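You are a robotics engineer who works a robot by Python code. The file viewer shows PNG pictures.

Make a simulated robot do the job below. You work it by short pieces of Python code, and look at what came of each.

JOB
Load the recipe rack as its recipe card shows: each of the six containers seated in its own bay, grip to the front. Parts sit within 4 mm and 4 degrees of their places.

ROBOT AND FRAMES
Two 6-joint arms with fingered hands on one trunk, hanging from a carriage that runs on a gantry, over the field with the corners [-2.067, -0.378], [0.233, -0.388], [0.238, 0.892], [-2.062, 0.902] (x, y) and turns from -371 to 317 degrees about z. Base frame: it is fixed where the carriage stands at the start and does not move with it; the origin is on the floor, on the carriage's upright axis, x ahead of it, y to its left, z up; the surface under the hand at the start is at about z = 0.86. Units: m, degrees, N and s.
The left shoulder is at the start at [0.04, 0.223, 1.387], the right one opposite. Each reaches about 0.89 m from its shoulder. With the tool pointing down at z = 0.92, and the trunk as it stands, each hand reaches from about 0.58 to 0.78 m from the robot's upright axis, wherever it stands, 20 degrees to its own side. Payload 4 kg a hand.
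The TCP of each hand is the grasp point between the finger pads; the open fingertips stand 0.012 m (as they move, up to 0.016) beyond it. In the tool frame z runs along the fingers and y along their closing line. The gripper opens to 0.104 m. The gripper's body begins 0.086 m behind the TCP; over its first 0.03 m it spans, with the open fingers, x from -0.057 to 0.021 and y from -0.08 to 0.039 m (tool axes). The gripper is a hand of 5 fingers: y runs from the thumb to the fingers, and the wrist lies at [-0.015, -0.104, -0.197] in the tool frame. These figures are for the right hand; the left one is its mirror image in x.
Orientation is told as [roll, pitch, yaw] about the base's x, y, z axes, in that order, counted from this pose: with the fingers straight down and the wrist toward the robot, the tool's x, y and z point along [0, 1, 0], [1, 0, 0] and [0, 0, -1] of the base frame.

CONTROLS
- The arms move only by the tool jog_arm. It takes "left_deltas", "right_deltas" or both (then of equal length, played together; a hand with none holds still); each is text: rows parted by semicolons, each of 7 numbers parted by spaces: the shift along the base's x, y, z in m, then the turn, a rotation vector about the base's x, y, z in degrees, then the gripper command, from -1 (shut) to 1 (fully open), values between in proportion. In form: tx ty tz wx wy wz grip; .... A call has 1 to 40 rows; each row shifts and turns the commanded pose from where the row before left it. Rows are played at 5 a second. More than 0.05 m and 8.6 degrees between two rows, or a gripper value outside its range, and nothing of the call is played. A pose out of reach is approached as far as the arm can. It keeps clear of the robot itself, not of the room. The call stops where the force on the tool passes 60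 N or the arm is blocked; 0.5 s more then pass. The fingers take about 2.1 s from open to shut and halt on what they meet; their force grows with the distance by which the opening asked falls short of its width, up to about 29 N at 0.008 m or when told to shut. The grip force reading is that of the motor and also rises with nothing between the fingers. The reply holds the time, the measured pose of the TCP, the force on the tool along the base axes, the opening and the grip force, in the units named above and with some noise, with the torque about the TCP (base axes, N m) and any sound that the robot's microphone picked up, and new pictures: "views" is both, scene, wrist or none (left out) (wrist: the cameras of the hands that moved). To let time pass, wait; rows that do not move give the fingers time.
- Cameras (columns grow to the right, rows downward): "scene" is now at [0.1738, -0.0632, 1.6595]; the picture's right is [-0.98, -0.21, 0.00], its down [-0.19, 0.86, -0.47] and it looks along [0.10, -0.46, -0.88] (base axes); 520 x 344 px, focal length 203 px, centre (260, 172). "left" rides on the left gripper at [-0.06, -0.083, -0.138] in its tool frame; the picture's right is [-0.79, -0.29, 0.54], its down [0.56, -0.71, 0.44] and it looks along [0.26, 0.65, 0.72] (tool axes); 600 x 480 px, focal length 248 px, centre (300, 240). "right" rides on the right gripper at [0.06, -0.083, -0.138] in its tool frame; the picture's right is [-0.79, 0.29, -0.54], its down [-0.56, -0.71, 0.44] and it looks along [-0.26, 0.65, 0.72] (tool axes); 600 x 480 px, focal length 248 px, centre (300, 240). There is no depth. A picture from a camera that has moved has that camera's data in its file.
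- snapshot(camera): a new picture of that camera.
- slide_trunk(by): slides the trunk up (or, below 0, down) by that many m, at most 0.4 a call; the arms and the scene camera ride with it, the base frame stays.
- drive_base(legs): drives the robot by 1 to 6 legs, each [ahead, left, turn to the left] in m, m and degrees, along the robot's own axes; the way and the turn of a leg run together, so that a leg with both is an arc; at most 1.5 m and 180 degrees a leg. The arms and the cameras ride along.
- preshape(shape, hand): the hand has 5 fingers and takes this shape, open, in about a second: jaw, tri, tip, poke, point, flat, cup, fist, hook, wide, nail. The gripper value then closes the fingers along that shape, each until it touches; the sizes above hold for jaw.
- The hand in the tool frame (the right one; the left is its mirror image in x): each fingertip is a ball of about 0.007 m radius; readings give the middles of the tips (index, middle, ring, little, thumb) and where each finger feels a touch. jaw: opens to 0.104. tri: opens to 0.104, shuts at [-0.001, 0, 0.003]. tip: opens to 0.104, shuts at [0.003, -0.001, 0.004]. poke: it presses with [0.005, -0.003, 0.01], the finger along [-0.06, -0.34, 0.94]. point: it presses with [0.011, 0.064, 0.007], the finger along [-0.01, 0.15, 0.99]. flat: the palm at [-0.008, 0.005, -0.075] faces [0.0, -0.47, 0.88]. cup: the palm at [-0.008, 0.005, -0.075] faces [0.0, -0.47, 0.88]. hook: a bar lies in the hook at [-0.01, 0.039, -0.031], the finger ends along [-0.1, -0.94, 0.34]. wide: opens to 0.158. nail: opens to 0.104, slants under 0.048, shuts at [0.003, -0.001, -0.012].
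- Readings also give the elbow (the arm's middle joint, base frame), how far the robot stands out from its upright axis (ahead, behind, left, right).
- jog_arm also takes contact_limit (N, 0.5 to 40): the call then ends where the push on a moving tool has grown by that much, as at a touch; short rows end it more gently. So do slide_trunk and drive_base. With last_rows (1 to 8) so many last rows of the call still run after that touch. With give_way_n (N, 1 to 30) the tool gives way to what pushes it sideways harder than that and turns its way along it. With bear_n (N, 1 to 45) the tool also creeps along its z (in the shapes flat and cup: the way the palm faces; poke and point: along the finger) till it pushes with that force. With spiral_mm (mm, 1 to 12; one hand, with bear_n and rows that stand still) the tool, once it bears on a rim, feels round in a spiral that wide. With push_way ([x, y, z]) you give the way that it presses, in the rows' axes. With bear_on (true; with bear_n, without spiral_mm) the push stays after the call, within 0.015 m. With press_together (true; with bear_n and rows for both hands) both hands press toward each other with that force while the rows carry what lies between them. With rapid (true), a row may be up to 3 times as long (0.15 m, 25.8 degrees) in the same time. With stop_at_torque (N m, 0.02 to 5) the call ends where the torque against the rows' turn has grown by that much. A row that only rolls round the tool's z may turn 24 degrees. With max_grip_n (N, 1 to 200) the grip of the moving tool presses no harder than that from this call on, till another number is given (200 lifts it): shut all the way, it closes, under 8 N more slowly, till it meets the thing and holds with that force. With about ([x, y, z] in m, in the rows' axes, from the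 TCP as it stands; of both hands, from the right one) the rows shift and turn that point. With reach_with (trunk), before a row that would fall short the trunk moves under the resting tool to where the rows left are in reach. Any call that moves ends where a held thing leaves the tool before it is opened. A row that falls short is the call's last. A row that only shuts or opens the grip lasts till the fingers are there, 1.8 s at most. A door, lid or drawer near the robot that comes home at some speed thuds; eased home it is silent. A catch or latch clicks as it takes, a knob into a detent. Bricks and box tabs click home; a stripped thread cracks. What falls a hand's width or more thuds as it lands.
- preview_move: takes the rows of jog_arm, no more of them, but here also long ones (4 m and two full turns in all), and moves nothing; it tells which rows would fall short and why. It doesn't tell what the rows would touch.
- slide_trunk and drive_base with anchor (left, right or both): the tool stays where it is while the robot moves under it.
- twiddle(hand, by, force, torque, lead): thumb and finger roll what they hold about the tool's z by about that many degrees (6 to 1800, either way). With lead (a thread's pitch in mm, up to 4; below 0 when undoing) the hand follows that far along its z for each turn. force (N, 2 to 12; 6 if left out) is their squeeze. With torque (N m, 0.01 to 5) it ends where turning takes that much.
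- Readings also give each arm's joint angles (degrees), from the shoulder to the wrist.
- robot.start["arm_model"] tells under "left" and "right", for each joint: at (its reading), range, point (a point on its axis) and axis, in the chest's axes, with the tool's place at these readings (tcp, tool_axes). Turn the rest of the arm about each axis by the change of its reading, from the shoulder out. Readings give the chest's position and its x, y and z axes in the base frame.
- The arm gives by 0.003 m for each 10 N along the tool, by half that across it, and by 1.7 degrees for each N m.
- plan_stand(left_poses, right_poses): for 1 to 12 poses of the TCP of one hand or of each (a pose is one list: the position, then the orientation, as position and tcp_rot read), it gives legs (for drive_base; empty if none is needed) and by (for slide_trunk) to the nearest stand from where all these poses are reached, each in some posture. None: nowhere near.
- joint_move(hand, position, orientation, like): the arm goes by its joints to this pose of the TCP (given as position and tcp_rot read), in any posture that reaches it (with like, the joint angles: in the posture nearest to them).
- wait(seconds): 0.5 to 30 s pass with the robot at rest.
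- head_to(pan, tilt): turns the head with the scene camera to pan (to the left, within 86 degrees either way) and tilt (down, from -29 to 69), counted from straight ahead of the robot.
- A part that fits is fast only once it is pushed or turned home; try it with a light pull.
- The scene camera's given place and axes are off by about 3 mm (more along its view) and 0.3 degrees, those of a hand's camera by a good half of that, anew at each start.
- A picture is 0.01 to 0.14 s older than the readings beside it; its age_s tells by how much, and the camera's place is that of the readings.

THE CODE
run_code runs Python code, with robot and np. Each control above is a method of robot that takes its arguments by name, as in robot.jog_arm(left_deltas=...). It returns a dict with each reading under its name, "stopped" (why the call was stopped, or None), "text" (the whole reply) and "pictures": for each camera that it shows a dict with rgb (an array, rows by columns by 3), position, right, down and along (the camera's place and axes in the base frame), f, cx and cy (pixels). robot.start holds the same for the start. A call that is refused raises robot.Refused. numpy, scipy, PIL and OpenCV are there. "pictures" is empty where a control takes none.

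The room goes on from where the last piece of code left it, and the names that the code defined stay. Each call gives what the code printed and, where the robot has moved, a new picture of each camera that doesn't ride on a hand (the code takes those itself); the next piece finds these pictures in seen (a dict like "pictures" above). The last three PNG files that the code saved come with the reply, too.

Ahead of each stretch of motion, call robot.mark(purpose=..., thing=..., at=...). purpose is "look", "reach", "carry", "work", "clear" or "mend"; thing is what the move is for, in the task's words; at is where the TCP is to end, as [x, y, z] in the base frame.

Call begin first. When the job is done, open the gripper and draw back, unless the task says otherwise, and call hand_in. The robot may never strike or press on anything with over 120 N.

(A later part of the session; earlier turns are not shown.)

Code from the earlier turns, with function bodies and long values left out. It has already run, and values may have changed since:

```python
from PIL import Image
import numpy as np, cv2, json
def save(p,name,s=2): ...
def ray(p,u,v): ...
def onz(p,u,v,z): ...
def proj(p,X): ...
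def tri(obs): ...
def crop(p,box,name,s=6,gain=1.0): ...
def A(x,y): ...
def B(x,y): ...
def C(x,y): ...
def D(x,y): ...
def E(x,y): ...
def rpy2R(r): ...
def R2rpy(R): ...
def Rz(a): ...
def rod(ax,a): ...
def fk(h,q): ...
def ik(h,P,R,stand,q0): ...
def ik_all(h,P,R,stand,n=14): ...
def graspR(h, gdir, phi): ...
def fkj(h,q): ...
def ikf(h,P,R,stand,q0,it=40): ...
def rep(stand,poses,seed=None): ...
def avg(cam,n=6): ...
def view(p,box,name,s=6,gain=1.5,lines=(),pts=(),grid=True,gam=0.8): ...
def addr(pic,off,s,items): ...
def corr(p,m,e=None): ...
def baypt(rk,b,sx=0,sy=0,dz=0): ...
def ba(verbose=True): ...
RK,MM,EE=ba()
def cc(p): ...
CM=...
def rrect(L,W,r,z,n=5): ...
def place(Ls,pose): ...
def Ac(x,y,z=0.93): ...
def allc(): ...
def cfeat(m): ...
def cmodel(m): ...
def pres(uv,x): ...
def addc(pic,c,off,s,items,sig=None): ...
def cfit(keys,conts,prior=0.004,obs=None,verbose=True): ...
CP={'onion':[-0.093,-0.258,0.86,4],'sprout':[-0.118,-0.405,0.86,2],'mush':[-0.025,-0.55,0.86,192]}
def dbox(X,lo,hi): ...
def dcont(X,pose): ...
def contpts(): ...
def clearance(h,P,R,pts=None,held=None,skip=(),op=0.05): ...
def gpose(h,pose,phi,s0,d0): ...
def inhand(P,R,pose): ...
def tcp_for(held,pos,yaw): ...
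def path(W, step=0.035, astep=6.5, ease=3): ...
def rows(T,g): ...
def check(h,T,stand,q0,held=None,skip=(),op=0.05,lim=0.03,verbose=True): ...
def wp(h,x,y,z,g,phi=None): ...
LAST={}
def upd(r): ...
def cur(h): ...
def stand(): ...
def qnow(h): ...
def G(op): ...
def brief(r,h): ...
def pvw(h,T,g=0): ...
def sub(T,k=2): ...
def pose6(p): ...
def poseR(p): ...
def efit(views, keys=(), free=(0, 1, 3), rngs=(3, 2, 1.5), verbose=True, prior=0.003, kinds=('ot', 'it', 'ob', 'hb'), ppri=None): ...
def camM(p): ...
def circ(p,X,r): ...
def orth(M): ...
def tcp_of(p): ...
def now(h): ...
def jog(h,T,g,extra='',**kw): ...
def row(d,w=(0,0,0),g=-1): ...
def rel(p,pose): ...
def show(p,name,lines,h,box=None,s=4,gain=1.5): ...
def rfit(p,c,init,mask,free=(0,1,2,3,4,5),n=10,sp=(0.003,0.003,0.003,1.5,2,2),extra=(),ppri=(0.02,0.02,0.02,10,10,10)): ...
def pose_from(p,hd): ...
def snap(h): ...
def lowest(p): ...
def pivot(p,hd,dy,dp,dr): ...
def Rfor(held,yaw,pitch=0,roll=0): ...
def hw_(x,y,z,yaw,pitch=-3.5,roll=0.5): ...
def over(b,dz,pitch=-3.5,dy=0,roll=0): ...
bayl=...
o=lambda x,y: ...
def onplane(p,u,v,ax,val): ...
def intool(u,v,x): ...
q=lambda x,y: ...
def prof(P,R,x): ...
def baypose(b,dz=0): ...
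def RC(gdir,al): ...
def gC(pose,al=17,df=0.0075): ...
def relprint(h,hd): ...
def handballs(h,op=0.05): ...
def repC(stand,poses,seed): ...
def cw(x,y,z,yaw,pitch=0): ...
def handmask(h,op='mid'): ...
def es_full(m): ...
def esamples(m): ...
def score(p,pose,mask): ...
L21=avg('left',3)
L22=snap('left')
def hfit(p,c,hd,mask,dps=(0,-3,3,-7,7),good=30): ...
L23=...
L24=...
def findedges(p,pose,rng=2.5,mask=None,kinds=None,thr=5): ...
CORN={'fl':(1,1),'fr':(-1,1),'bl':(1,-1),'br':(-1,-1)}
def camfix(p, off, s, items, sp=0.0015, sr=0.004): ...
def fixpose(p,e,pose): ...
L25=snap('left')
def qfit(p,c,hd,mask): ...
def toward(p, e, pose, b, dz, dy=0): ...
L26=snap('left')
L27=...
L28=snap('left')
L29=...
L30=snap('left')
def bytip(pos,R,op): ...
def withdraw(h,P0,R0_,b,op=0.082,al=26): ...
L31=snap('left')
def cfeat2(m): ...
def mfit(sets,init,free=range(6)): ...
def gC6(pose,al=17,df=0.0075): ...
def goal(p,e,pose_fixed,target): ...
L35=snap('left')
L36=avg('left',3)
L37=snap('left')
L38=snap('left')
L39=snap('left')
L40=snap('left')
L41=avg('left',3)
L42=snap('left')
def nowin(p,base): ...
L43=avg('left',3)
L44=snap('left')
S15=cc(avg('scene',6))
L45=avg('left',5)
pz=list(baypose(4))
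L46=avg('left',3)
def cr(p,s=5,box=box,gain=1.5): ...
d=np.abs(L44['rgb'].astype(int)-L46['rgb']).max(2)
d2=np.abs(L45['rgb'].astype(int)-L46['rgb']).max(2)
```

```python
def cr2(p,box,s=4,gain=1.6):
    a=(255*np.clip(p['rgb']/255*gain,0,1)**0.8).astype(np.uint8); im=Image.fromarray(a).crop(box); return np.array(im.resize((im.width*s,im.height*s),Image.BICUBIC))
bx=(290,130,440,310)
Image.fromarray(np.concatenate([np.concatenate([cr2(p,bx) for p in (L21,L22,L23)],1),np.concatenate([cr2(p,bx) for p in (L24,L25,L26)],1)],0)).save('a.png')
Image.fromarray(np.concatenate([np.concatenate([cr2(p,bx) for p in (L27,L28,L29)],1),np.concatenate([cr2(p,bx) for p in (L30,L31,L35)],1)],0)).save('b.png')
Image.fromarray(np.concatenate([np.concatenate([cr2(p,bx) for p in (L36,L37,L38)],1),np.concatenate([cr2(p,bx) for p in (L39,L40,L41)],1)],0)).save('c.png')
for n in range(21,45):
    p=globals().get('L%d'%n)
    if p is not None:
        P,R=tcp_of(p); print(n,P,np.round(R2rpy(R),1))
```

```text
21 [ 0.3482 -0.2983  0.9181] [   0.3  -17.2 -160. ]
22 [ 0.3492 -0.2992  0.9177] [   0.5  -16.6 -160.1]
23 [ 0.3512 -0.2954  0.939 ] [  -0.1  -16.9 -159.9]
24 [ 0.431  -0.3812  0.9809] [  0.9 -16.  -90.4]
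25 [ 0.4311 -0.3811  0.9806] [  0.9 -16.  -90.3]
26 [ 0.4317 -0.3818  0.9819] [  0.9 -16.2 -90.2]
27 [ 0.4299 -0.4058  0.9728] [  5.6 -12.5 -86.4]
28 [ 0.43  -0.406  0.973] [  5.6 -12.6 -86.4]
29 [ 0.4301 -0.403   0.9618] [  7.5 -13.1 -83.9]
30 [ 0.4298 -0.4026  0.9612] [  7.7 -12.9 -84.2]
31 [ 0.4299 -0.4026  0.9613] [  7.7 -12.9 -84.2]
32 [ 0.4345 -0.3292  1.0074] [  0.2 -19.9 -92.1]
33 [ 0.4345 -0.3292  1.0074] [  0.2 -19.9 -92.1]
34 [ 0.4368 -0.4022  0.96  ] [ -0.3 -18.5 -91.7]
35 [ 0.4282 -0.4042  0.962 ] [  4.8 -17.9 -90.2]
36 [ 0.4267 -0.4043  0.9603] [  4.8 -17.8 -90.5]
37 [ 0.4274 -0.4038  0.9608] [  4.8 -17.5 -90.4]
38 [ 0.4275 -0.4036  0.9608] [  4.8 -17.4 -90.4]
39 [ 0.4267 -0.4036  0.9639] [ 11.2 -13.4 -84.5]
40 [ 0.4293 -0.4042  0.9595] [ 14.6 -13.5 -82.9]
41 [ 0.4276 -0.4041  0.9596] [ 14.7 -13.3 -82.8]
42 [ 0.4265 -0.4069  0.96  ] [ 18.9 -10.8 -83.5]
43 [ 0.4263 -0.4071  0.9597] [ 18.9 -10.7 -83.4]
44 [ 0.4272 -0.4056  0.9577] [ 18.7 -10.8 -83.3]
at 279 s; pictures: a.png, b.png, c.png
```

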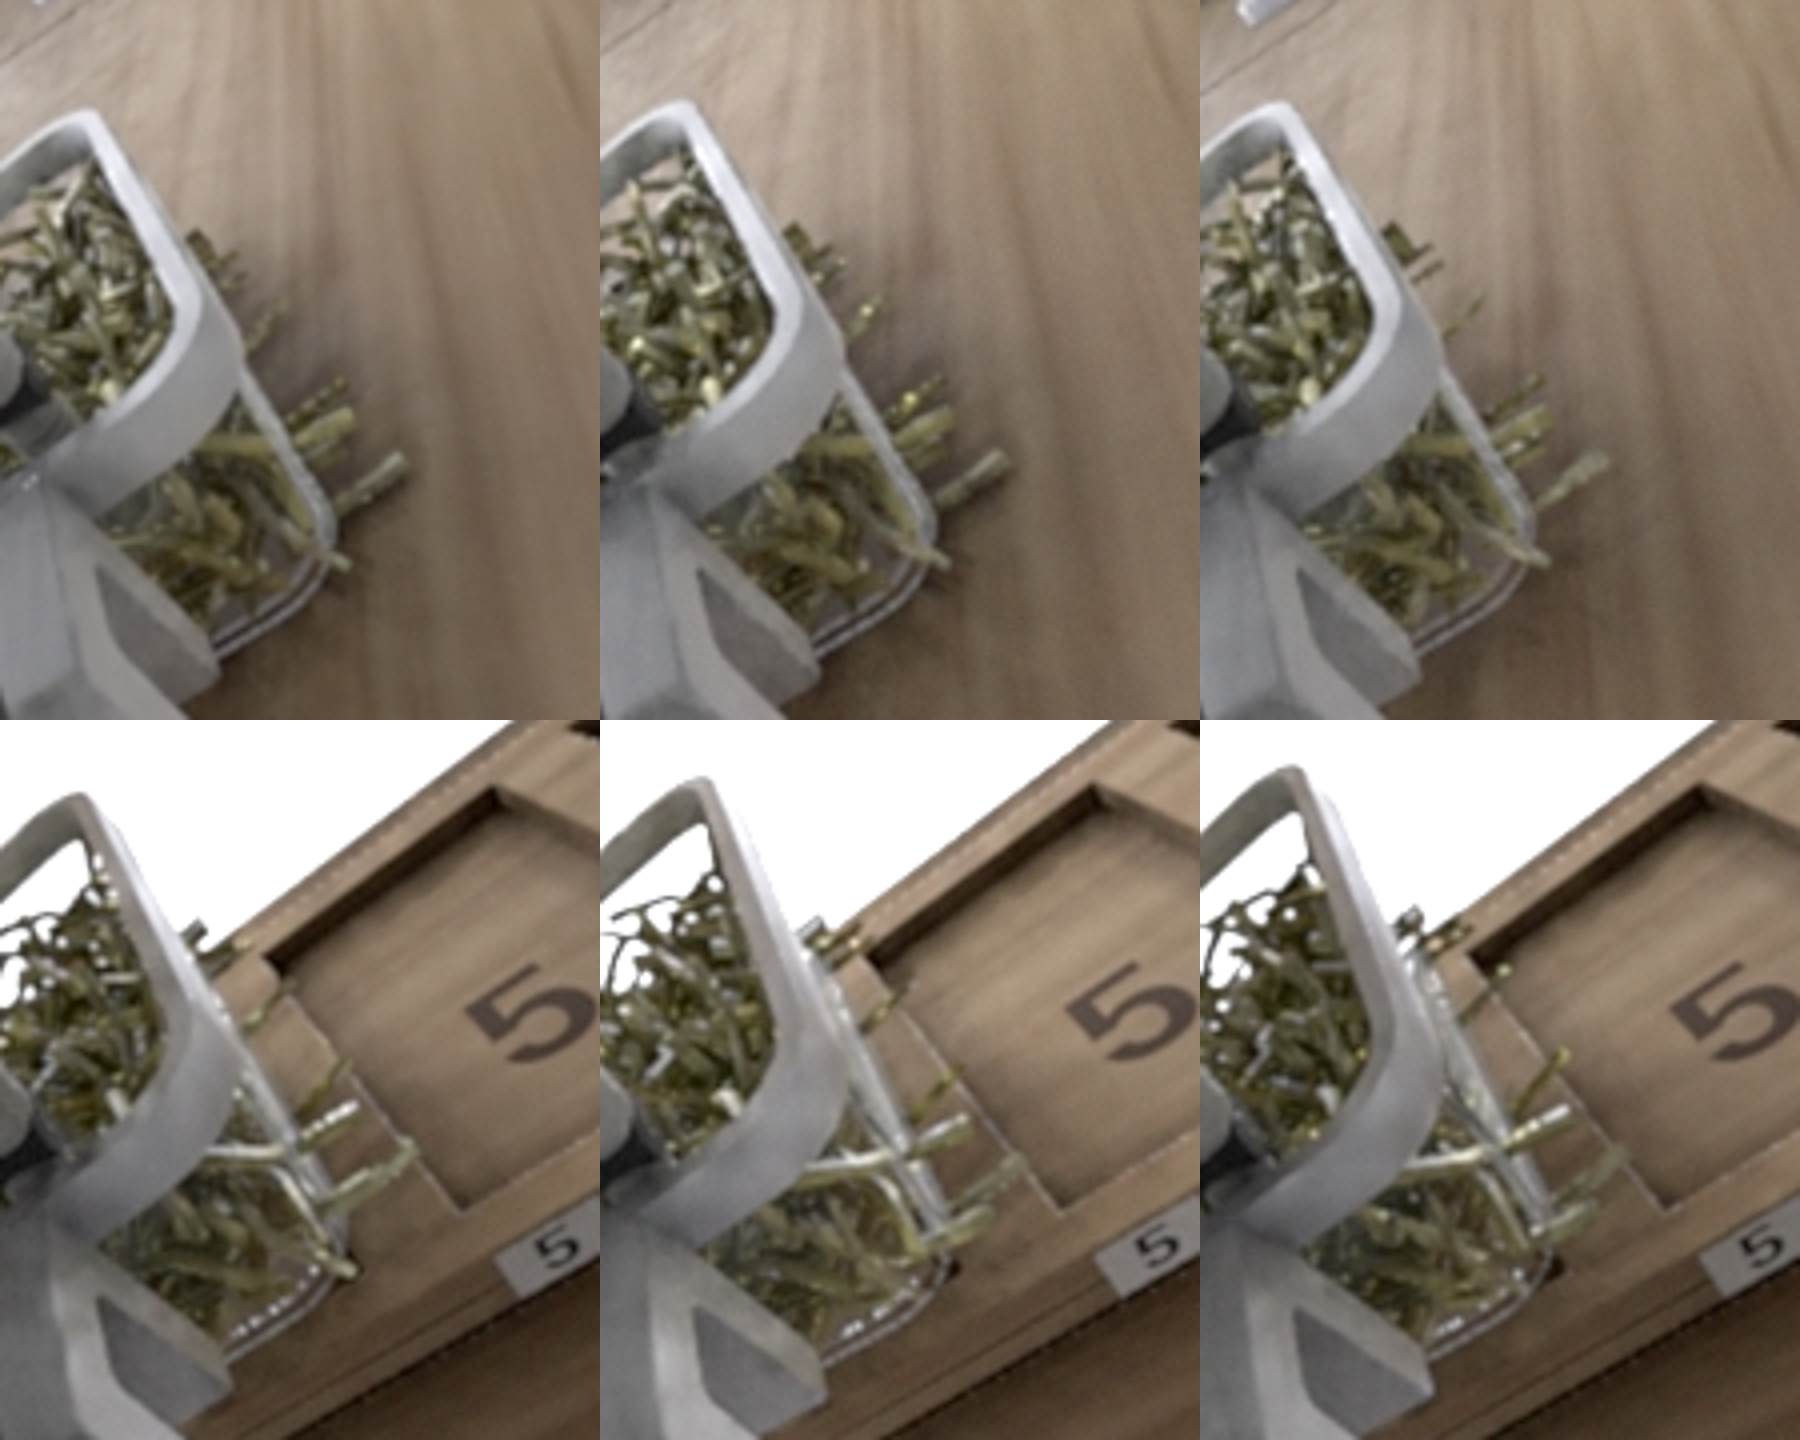

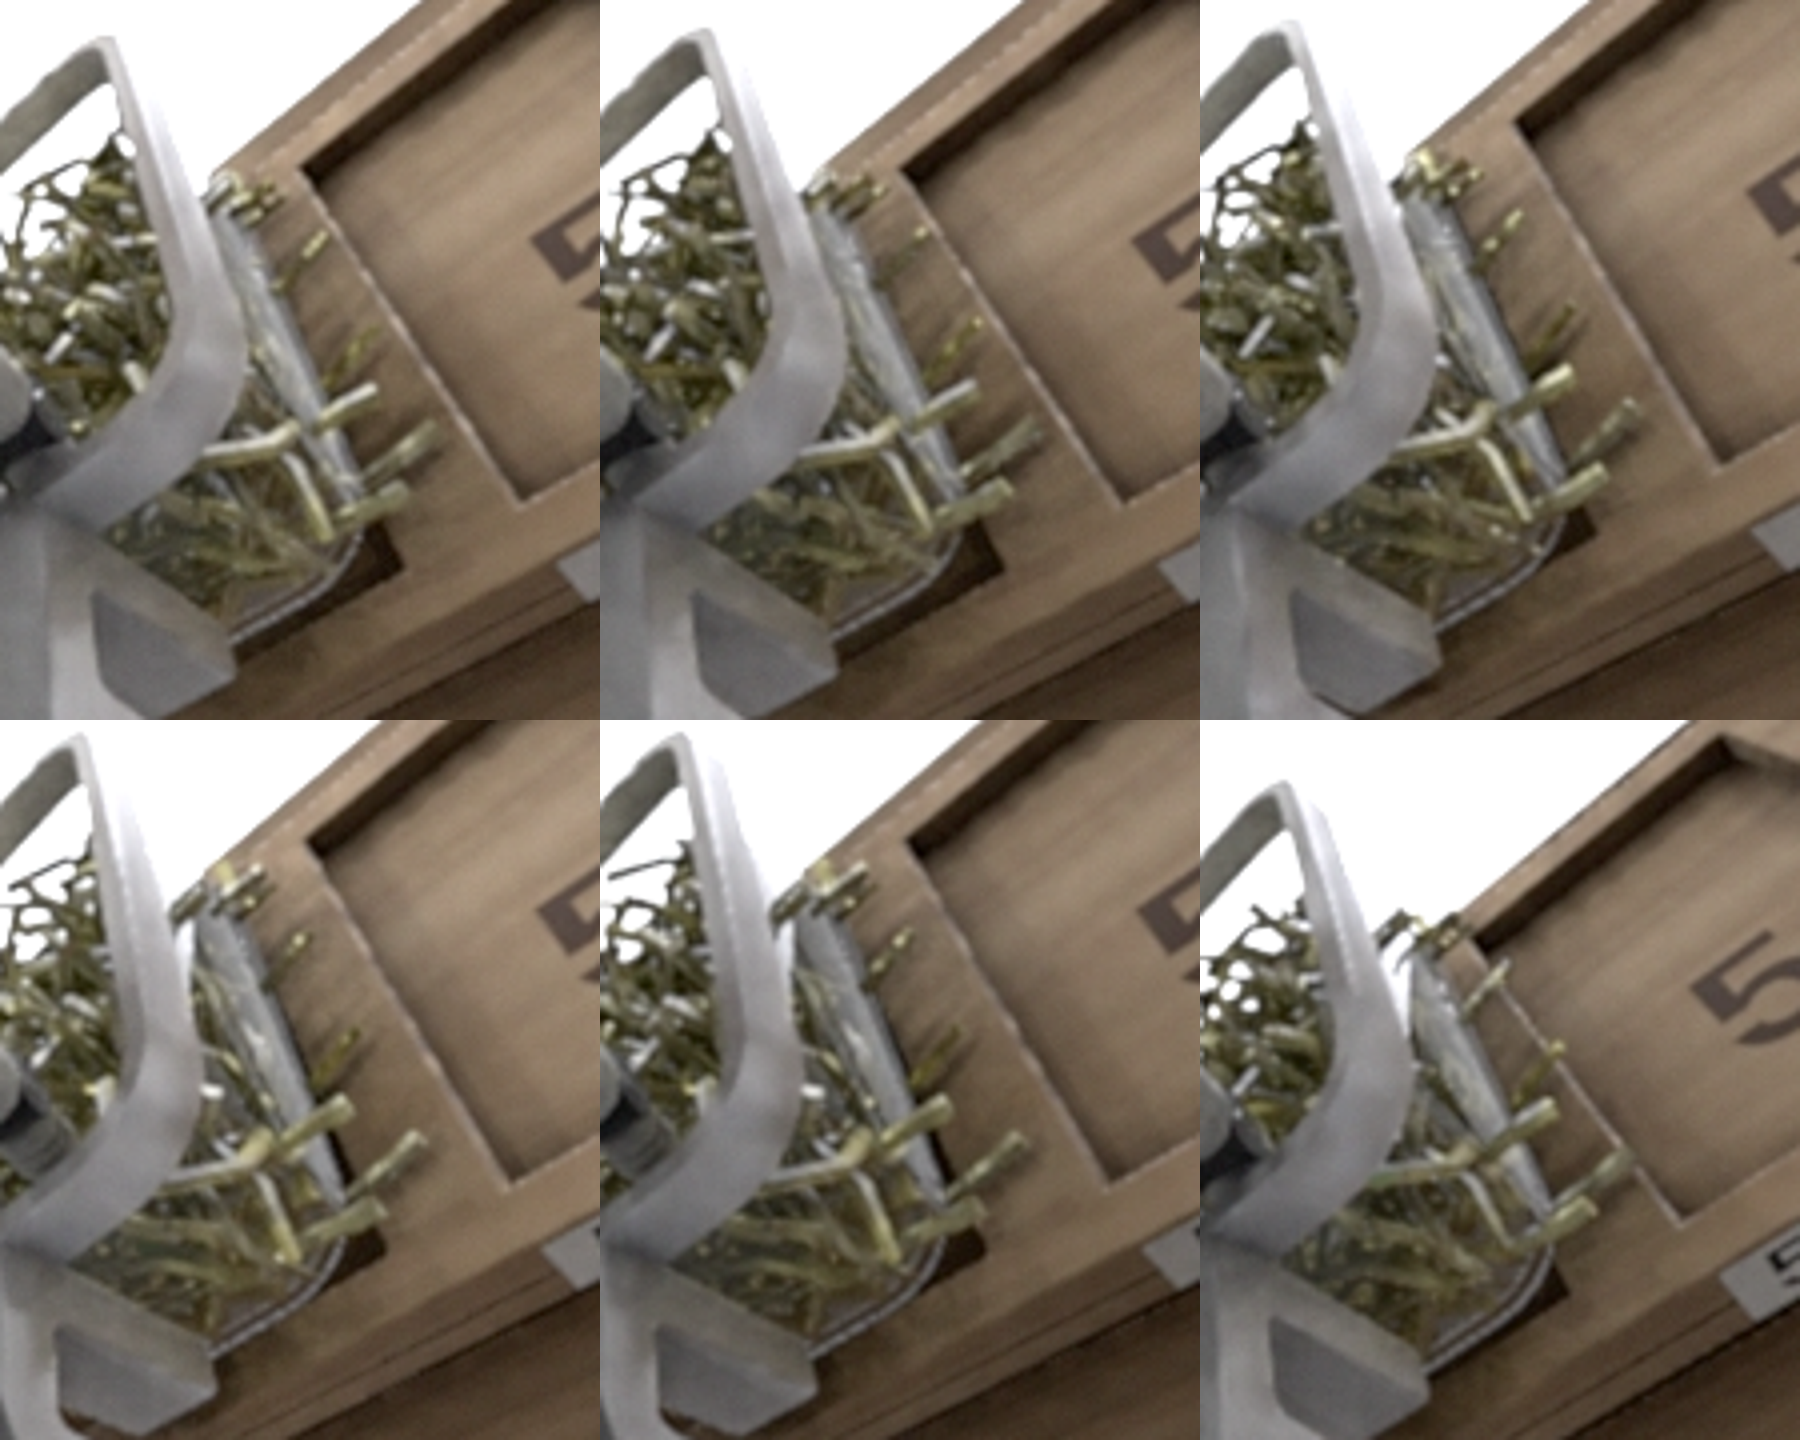

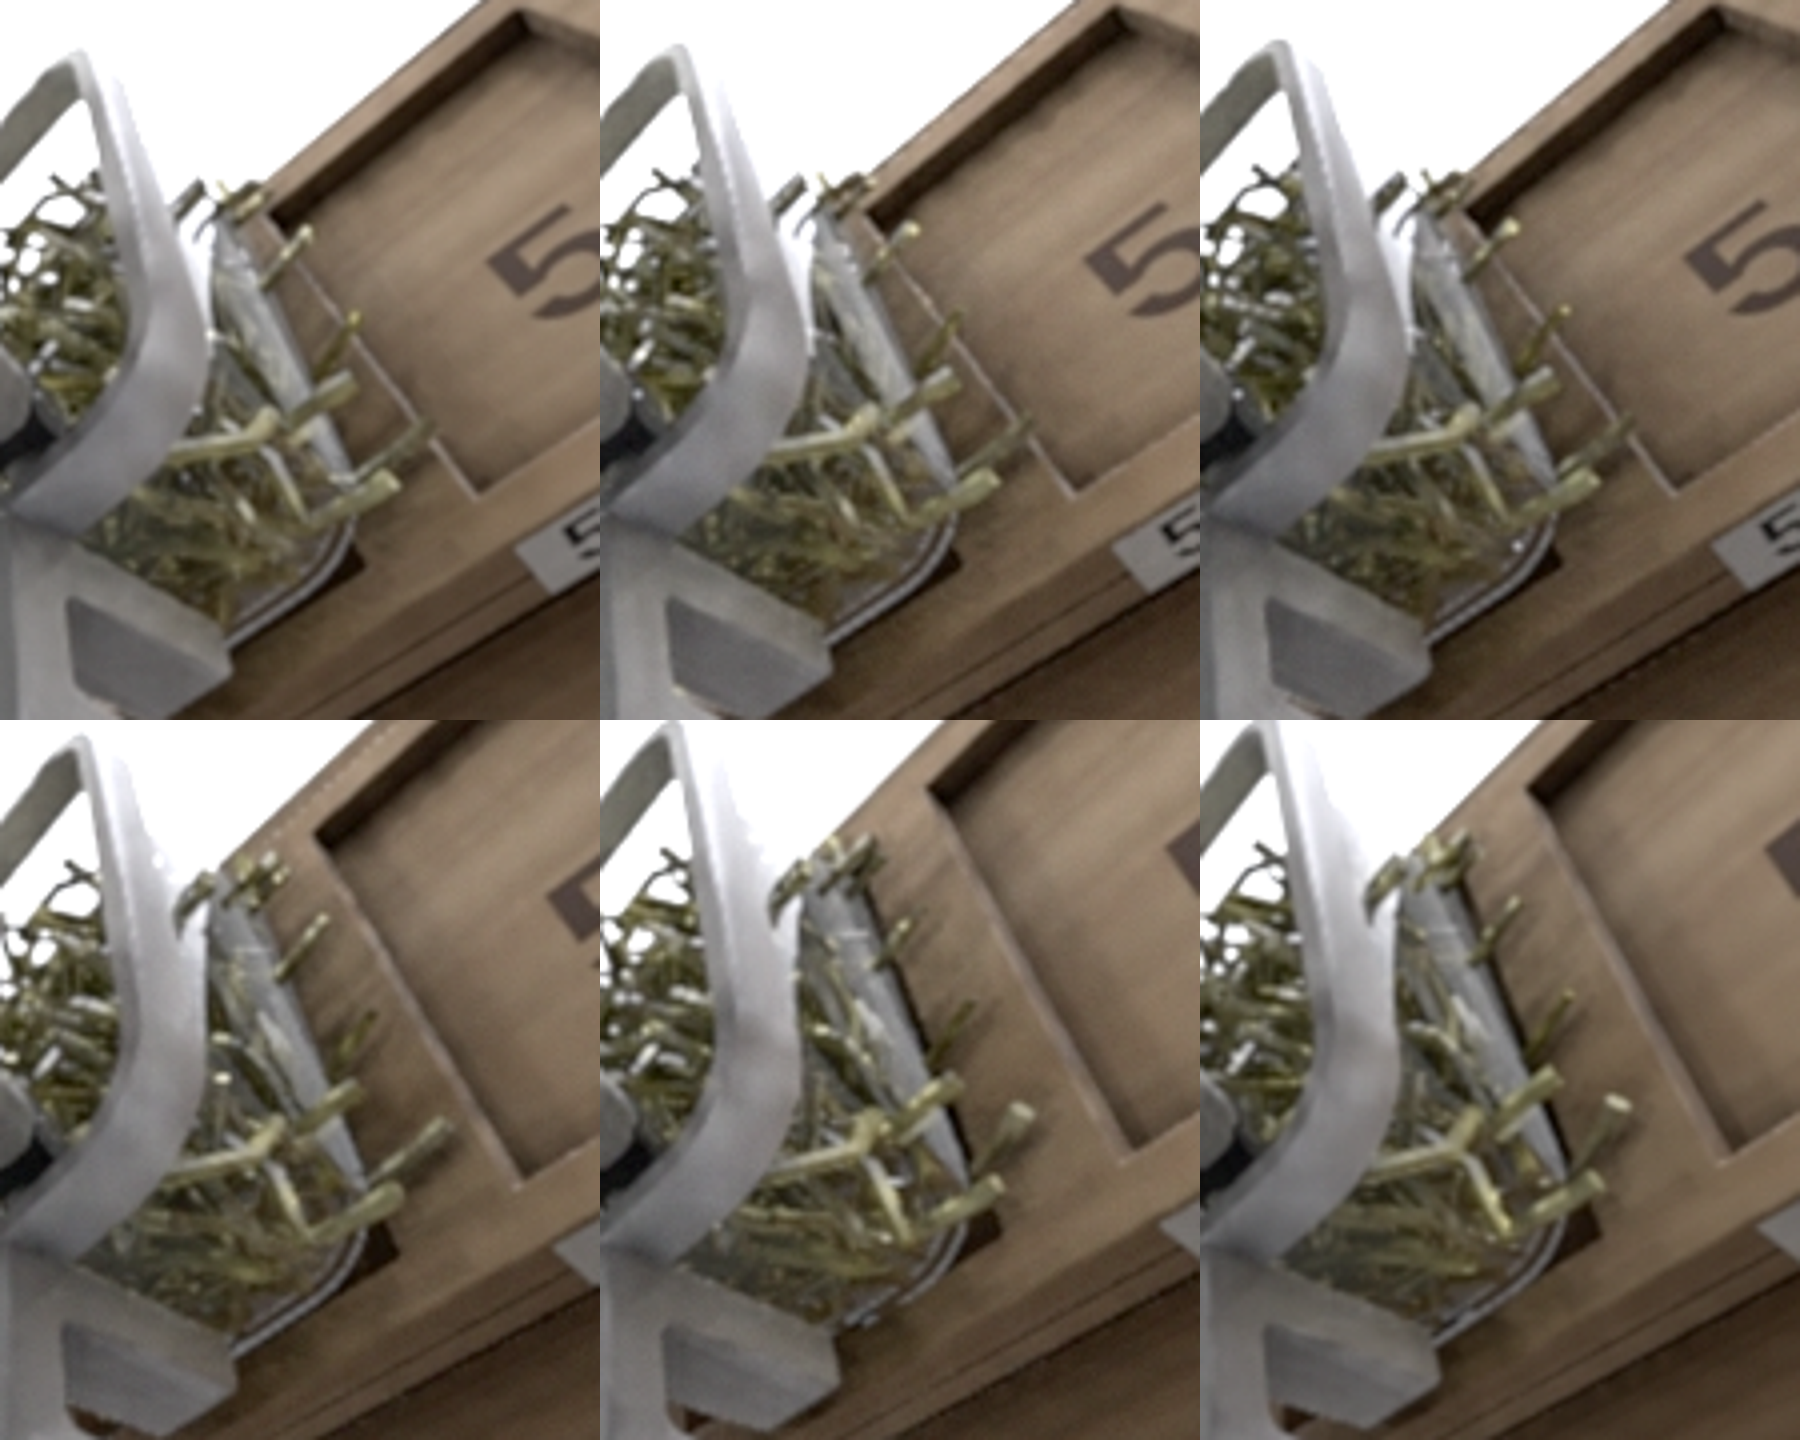

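```python
print(CORN)
L47=avg('left',4)
view(cc(L47),(340,0,600,260),'a.png',s=5,gain=1.6,lines=bayl())
view(cc(L47),(250,110,400,260),'b.png',s=9,gain=1.3,gam=1.0)
view(cc(L47),(260,240,400,380),'c.png',s=9,gain=1.8)
```

```text
{'fl': (1, 1), 'fr': (-1, 1), 'bl': (1, -1), 'br': (-1, -1)}
at 285 s; pictures: a.png, b.png, c.png
```

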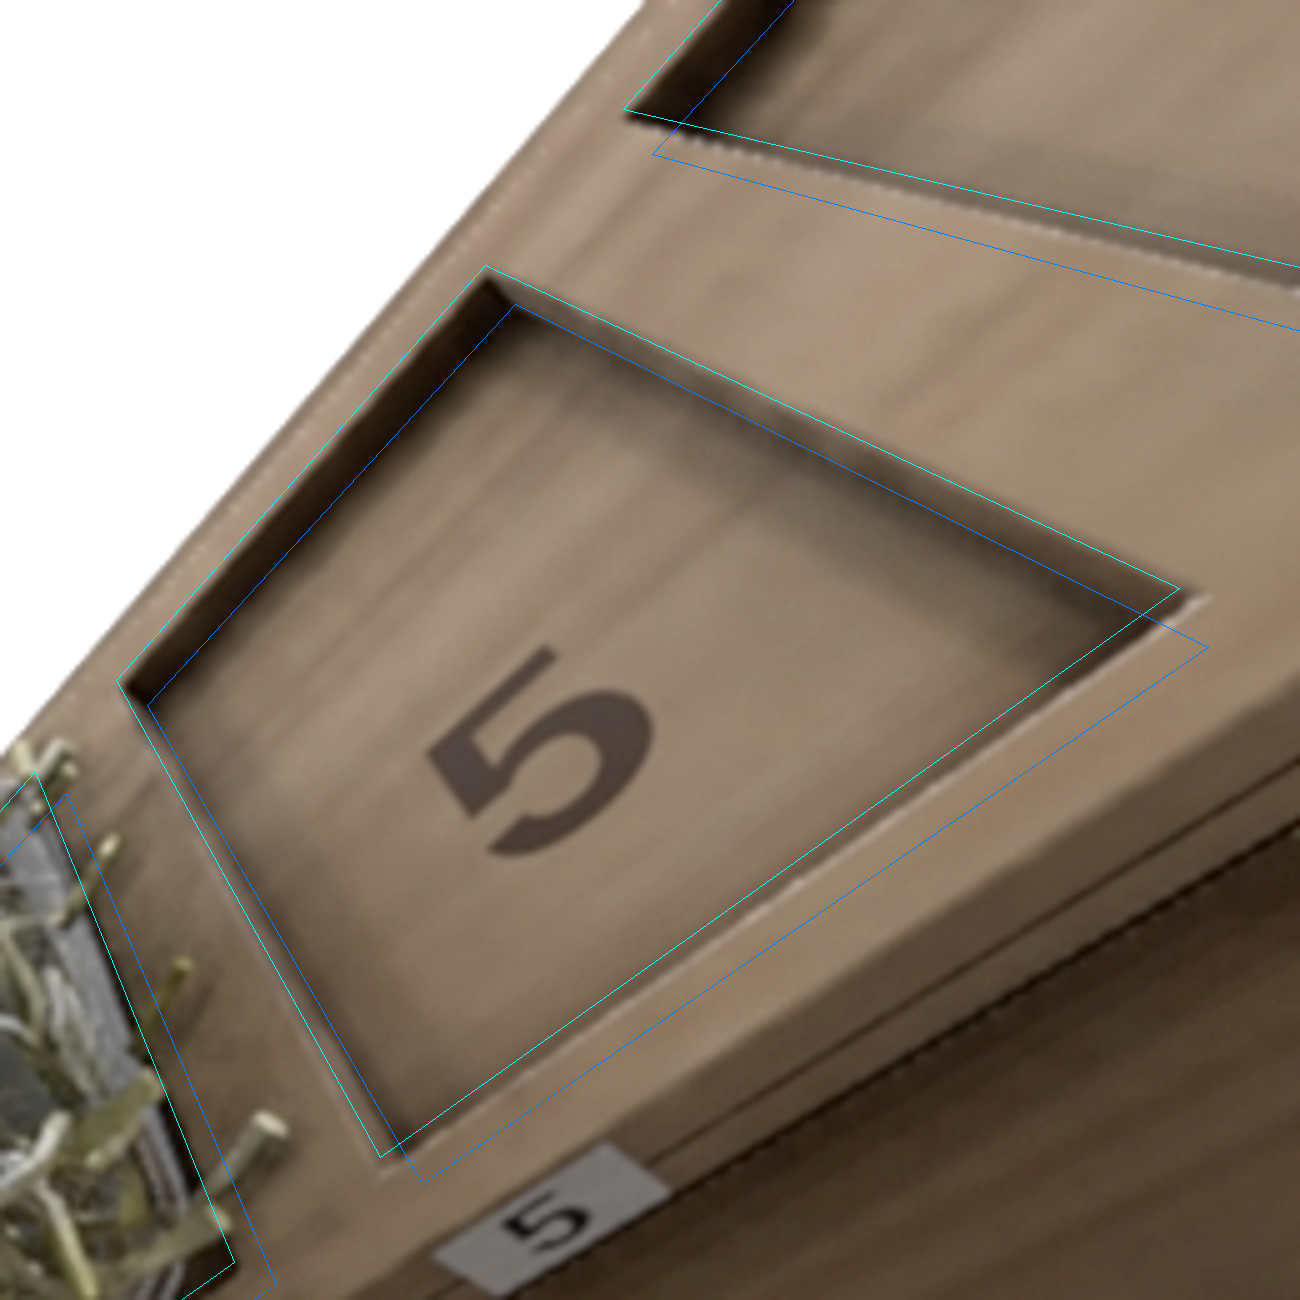

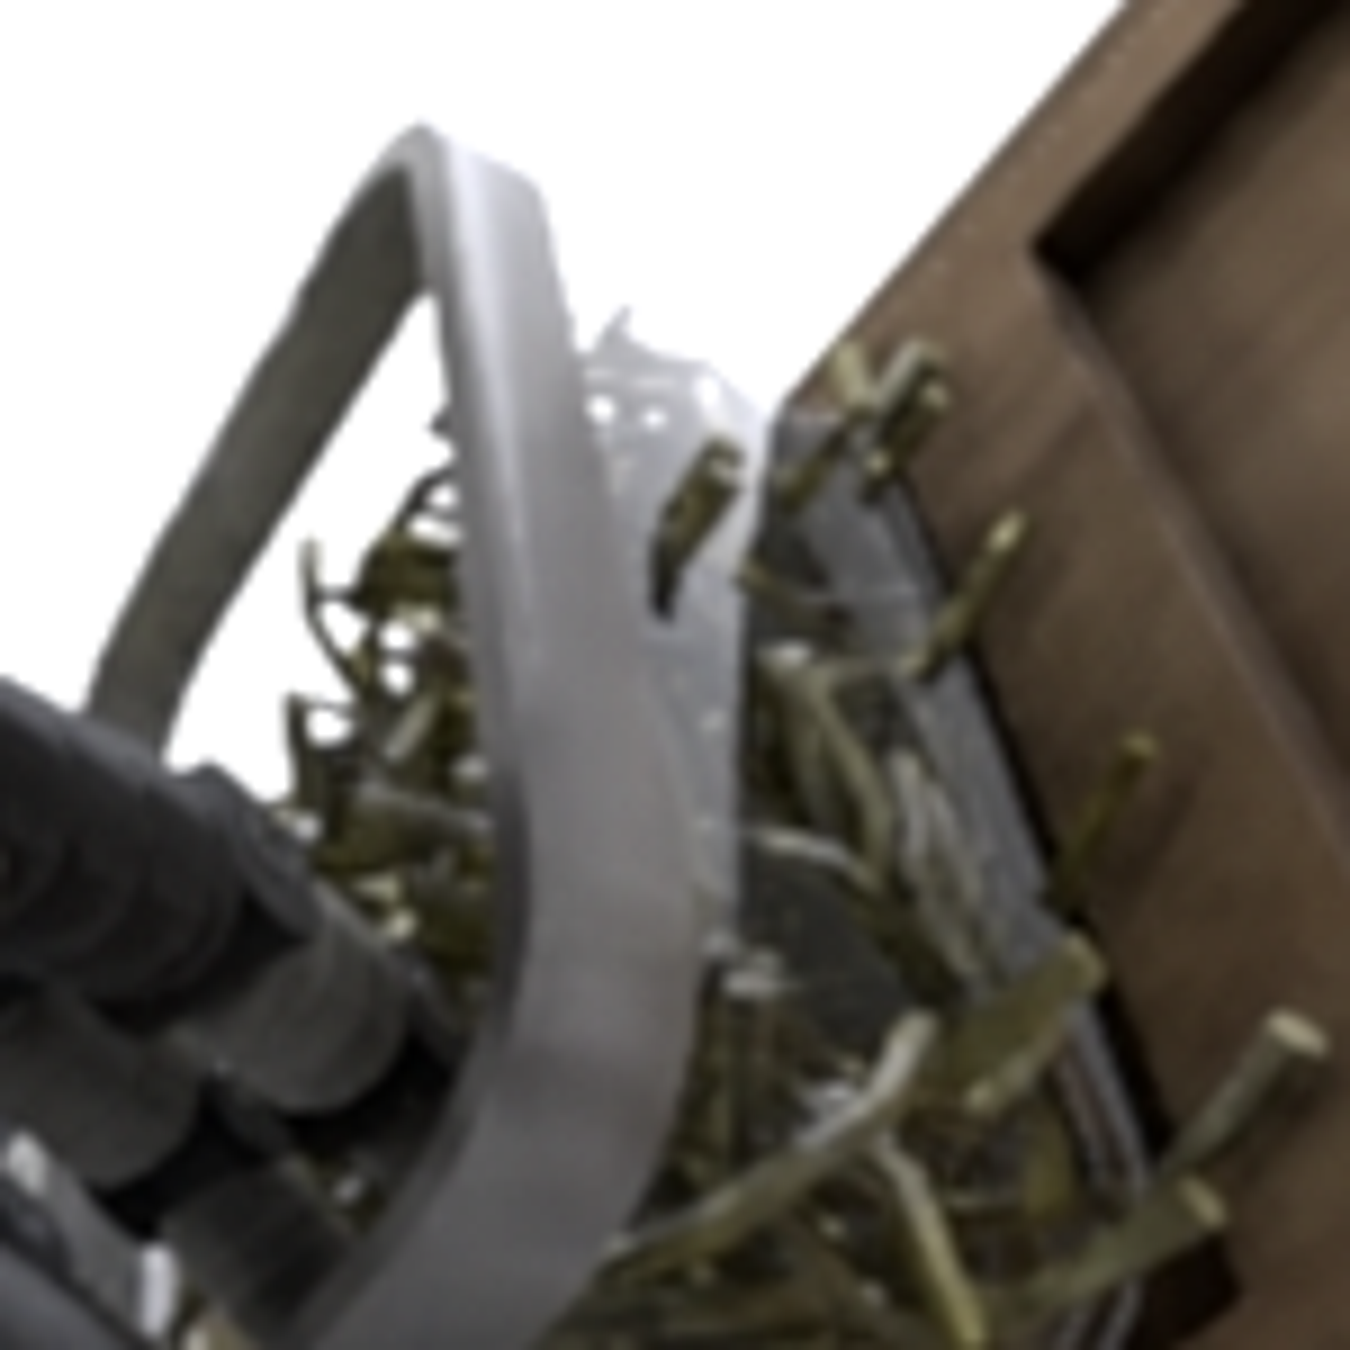

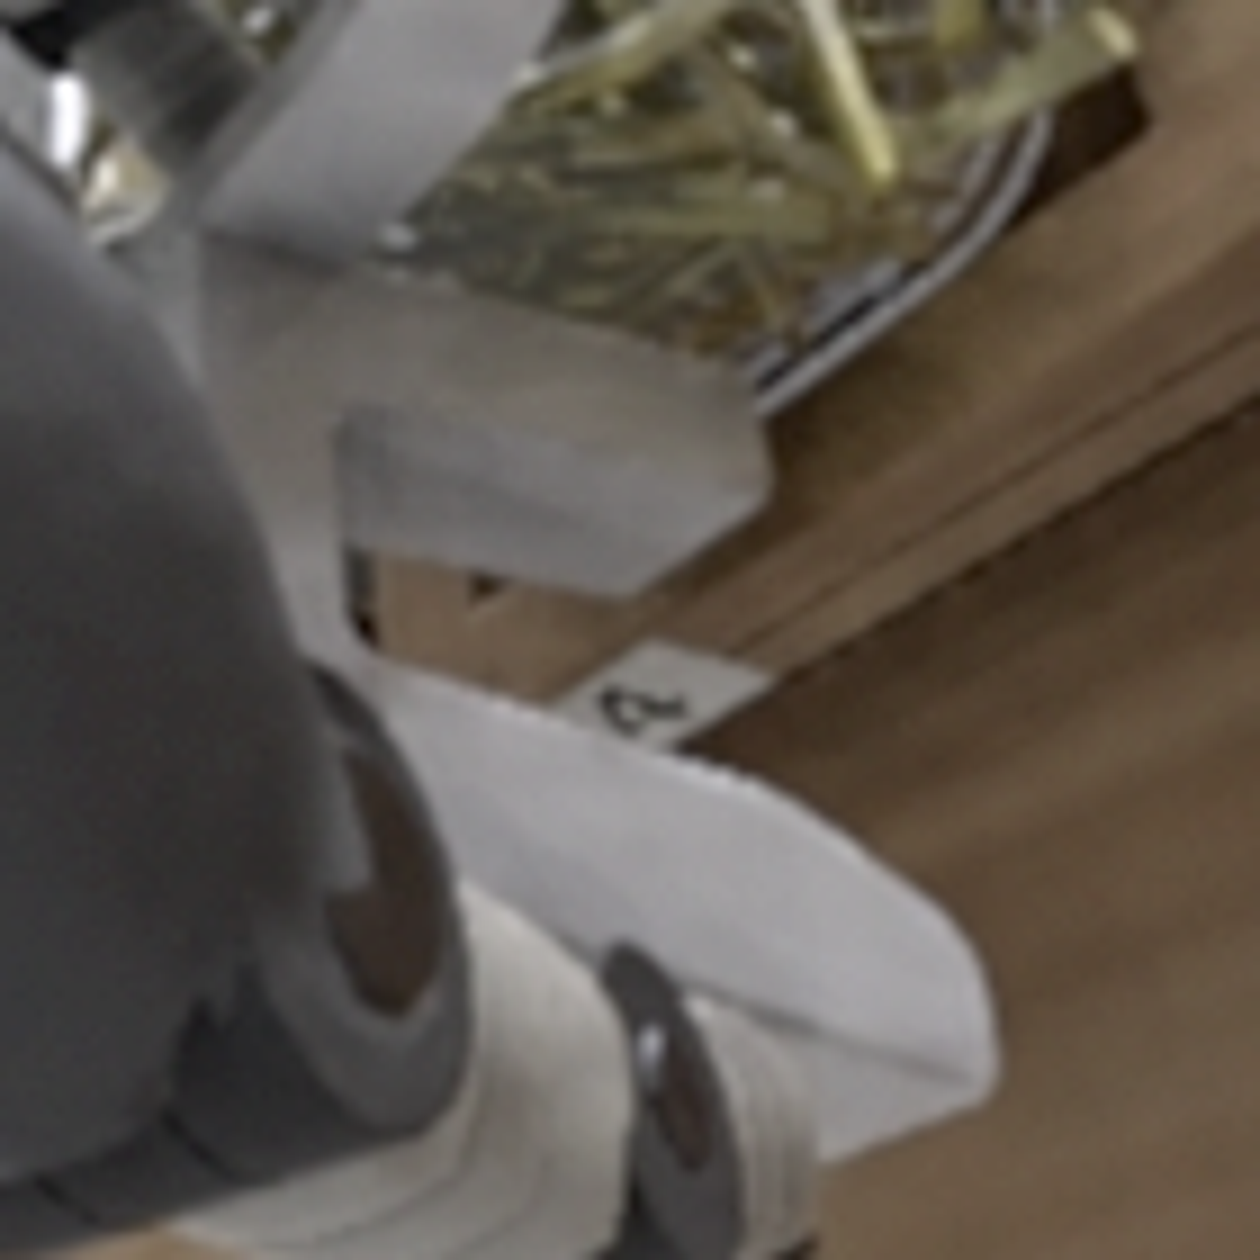

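```python
e47=camfix(L47,(340,0),5,[(5,'bl',121,686),(5,'br',488,275),(5,'fr',1198,597),(5,'fl',385,1170),(6,'bl',627,117),(4,'fr',238,1269),(4,'fl',-137,1532)])
L47f=corr(L47,MM['left'],e47)
s1=(L47f,(250,110),9,[('ot',(106,655),(200,478),(296,302),(422,122)),('ibF',(220,622),(300,472),(380,348)),('it+',(438,300),(460,520),(485,740)),('ob+',(558,260),(600,450),(650,680)),('ob',(697,1000),(662,1160),(602,1260),(545,1340)),('ot',(522,900),(500,1030))])
s2=(L47f,(260,240),9,[('ob',(480,140),(390,240)),('it',(250,80),(175,170))])
p47=mfit([s1,s2],[0.433,-0.507,0.904,88,0,4.5])
view(L47f,(240,110,430,380),'a.png',s=5,gain=1.5,lines=bayl()+place(cmodel(CM),p47))
B=rrect(0.142,0.084,0.012,0)@poseR(p47).T+p47[:3]
for sx,sy in [(1,1),(1,-1),(-1,1),(-1,-1)]: print(sx,sy,p47[:3]+poseR(p47)@np.array([sx*0.065,sy*0.042,0]))
```

```text
camfix [ 0.0006 -0.0012  0.0001] [-0.1434  0.1468 -0.111 ] rms px 0.46
  mfit [ 0.4342 -0.5168  0.8999 86.1969  2.6163  5.4671] rms px 1.32 [-1.3 -2.  -1.7 -1.  -1.5 -2.7 -2.4 -1.6 -1.3 -1.4  1.   0.4 -0.3  0.3  0.6 -0.3  0.7 -1.4 -1.5  0.4  1.2 -0.9 -0.6]
1 1 [ 0.3968 -0.449   0.901 ]
1 -1 [ 0.4803 -0.455   0.893 ]
-1 1 [ 0.3882 -0.5786  0.9069]
-1 -1 [ 0.4716 -0.5845  0.8989]
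at 285 s; pictures: a.png
```

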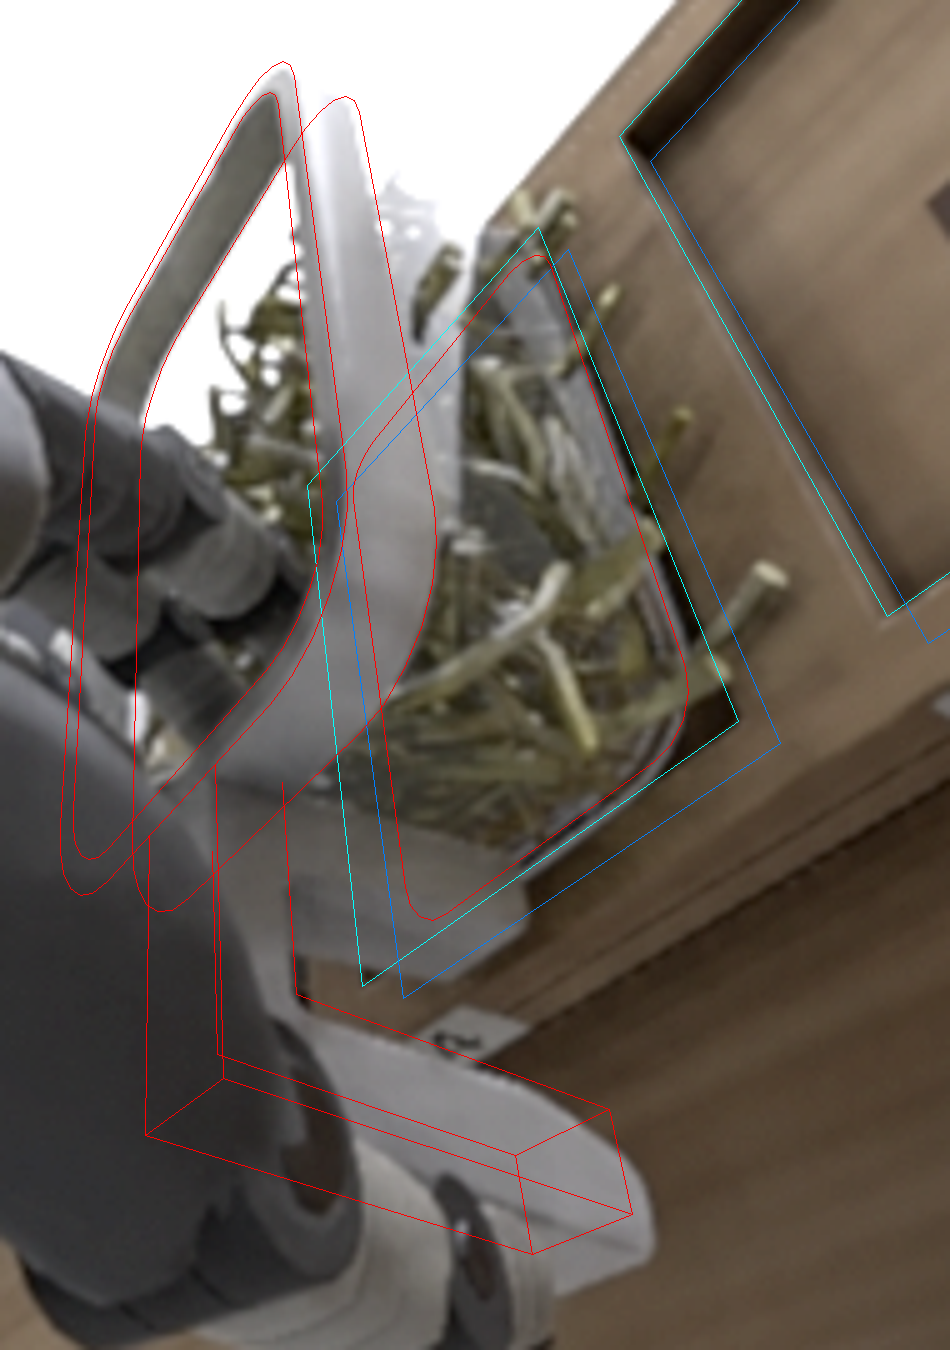

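```python
h='left'; P0,R0_=now(h); st=stand(); print(st,qnow(h),LAST['left_fingertips'])
tips=np.array(LAST['left_fingertips'])@R0_.T+P0; print(tips)
CP['sprout']=[0.433,-0.508,0.904,88]
W=withdraw(h,P0,R0_,4,al=24)[:3]
W=[W[0],(W[1][0]+[0.002,0,0.002],W[1][1]),(W[2][0]+[0.002,0,0.003],W[2][1]),bytip([0.425,-0.38,1.022],RC(96,24),0.082),(np.array([0.375,-0.285,0.985]),RC(108,28))]
T=path(W,step=0.025,astep=5)
Q=check(h,T,st,qnow(h),skip=(),op=0.082); print(Q.round())
pvw(h,T,G(0.082))
# flat pressing pose
Rf=RC(110,28); palm=np.array([0.008,0.005,-0.075])
Pf=np.array([0.388,-0.455,0.975])-Rf@palm; print(Pf)
q,e,pts,m=ikf(h,Pf,Rf,st,Q[-1]); print(q.round(),e,m.round(),pts.round(3))
```

```text
[-0.1243, 0.1911, -90.58445512617766, 1.3864] [18.1, 27.7, 0.0, 74.8, 5.6, -47.2, 3.1] [[-0.0102, 0.0462, 0.0041], [0.0101, 0.0463, 0.0036], [0.0299, 0.0458, 0.0001], [0.0521, 0.0434, -0.0128], [0.0003, -0.0474, 0.0029]]
[[ 0.4244 -0.4529  0.9593]
 [ 0.4432 -0.4495  0.9662]
 [ 0.4604 -0.4451  0.9756]
 [ 0.4765 -0.4372  0.9941]
 [ 0.423  -0.3596  0.9461]]
tip [ 0.4341 -0.4529  0.963 ] inner wall y -0.4320553322646048 top 0.9768438843632128
n 15 margin 41 err 0.0001 qmin [-21.  28.   0.  75. -18. -47. -13.] qmax [ 18.  52.   0. 103.  52. -25.  67.] maxstep 18.0 
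    {('hand', 'upboard'): (0.015, 0), ('hand', 'postL'): (0.01, 7), ('hand', 'sprout'): (-0.023, 1)}
[[ 18.  28.   0.  75.   6. -47.   3.]
 [ 18.  28.   0.  75.   8. -47.   2.]
 [ 18.  30.   0.  76.  12. -47.   1.]
 [ 17.  32.   0.  76.  19. -46.  -1.]
 [ 17.  34.   0.  76.  28. -45.  -5.]
 [ 16.  37.   0.  76.  37. -43.  -8.]
 [ 14.  40.   0.  76.  46. -40. -12.]
 [ 11.  42.   0.  78.  52. -34. -13.]
 [  5.  45.   0.  84.  52. -30.  -8.]
 [ -1.  48.   0.  90.  44. -28.   5.]
 [ -8.  51.   0.  95.  31. -26.  22.]
 [-15.  52.   0.  99.  16. -25.  40.]
 [-19.  51.   0. 101.  -1. -26.  56.]
 [-21.  47.   0. 103. -10. -28.  63.]
 [-21.  44.   0. 103. -16. -29.  66.]
 [-21.  43.   0. 103. -18. -30.  67.]]
  PV: every row is in reach
[ 0.391  -0.4867  0.9064]
[ 29.  19.   0.  42. -15. -10.  35.] 9.392856225592685e-05 [ 95.  42.  40. 149. 105. 137.] [[ 0.028  0.15   1.386]
 [ 0.098  0.149  1.386]
 [ 0.132  0.102  1.301]
 [ 0.21  -0.035  1.116]
 [ 0.239 -0.116  1.06 ]
 [ 0.342 -0.308  1.032]
 [ 0.359 -0.355  1.008]]
at 290 s; pictures: scene
```

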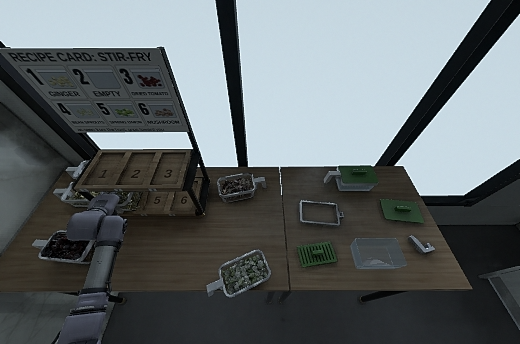

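```python
W=withdraw(h,P0,R0_,4,al=24)[:3]
W=[W[0],(W[1][0]+[-0.003,-0.001,0.002],W[1][1]),(W[2][0]+[-0.004,0,0.004],W[2][1]),bytip([0.42,-0.385,1.022],RC(93,24),0.082),(np.array([0.39,-0.295,0.995]),RC(98,28))]
T=path(W,step=0.022,astep=5)
Q=check(h,T,st,qnow(h),skip=('sprout',),op=0.082)
for gd in (90,95,100,105):
    Rf=RC(gd,28); Pf=np.array([0.388,-0.452,0.975])-Rf@palm
    q,e,pts,m=ikf(h,Pf,Rf,st,Q[-1]); print(gd,q.round(),e)
robot.mark(purpose='clear',thing='bean sprouts container',at=[float(x) for x in W[-1][0]])
r=jog(h,T,G(0.082))
L48=avg('left',4); S16=cc(avg('scene',4))
view(cc(L48),(150,20,450,320),'a.png',s=4,gain=1.5,lines=bayl())
view(cc(L48),(0,0,600,480),'b.png',s=2,gain=1.4)
view(S16,(60,170,220,240),'c.png',s=9,gain=2.0)
```

```text
tip [ 0.4341 -0.4529  0.963 ] inner wall y -0.4320553322646048 top 0.9768438843632128
n 14 margin 44 err 0.0001 qmin [-22.  28.   0.  75.  -9. -47. -12.] qmax [ 18.  53.   0. 100.  52. -17.  64.] maxstep 16.0 
    {('hand', 'upboard'): (0.015, 0), ('hand', 'postL'): (0.016, 7)}
90 [ 29.  27.   0.  51.  62. -24. -43.] 1.0385250437491852e-05
95 [ 28.  25.   0.  52.  48. -20. -28.] 6.817732153340391e-05
100 [ 27.  23.   0.  52.  31. -17. -12.] 2.597136262214598e-05
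105 [ 27.  21.   0.  49.  11. -13.   8.] 8.329480038692283e-06
stopped None | t 294.0 {'position': [0.3894, -0.2954, 0.9934], 'tcp_rot': [0.2, -27.9, -81.9], 'contact_force': [0.8, -0.4, 0.3], 'wrist_torque': [0.01, -0.02, -0.01], 'opening': 0.0826, 'grip_force': 0.1, 'shape': 'jaw', 'fingertips': [[-0.0102, 0.0479, 0.0038], [0.0107, 0.0485, 0.0042], [0.0301, 0.0488, 0.0], [0.0521, 0.0434, -0.0128], [-0.0002, -0.0489, 0.0031]], 'joint angles': [-21.9, 50.4, 0.0, 99.5, -8.1, -18.1, 61.6], "joints allow a turn about the tool's z of": [10.0, -140.0]}
["left joints allow a turn about the tool's z of: [10.0, -140.0]"]
  at [ 0.3882 -0.2954  0.9952] [  0.2278 -27.962  -81.9506] off [-0.0018 -0.0004  0.0002] [ 0.0657 -0.1939  0.1563]
at 299 s; pictures: scene, a.png, b.png, c.png
```

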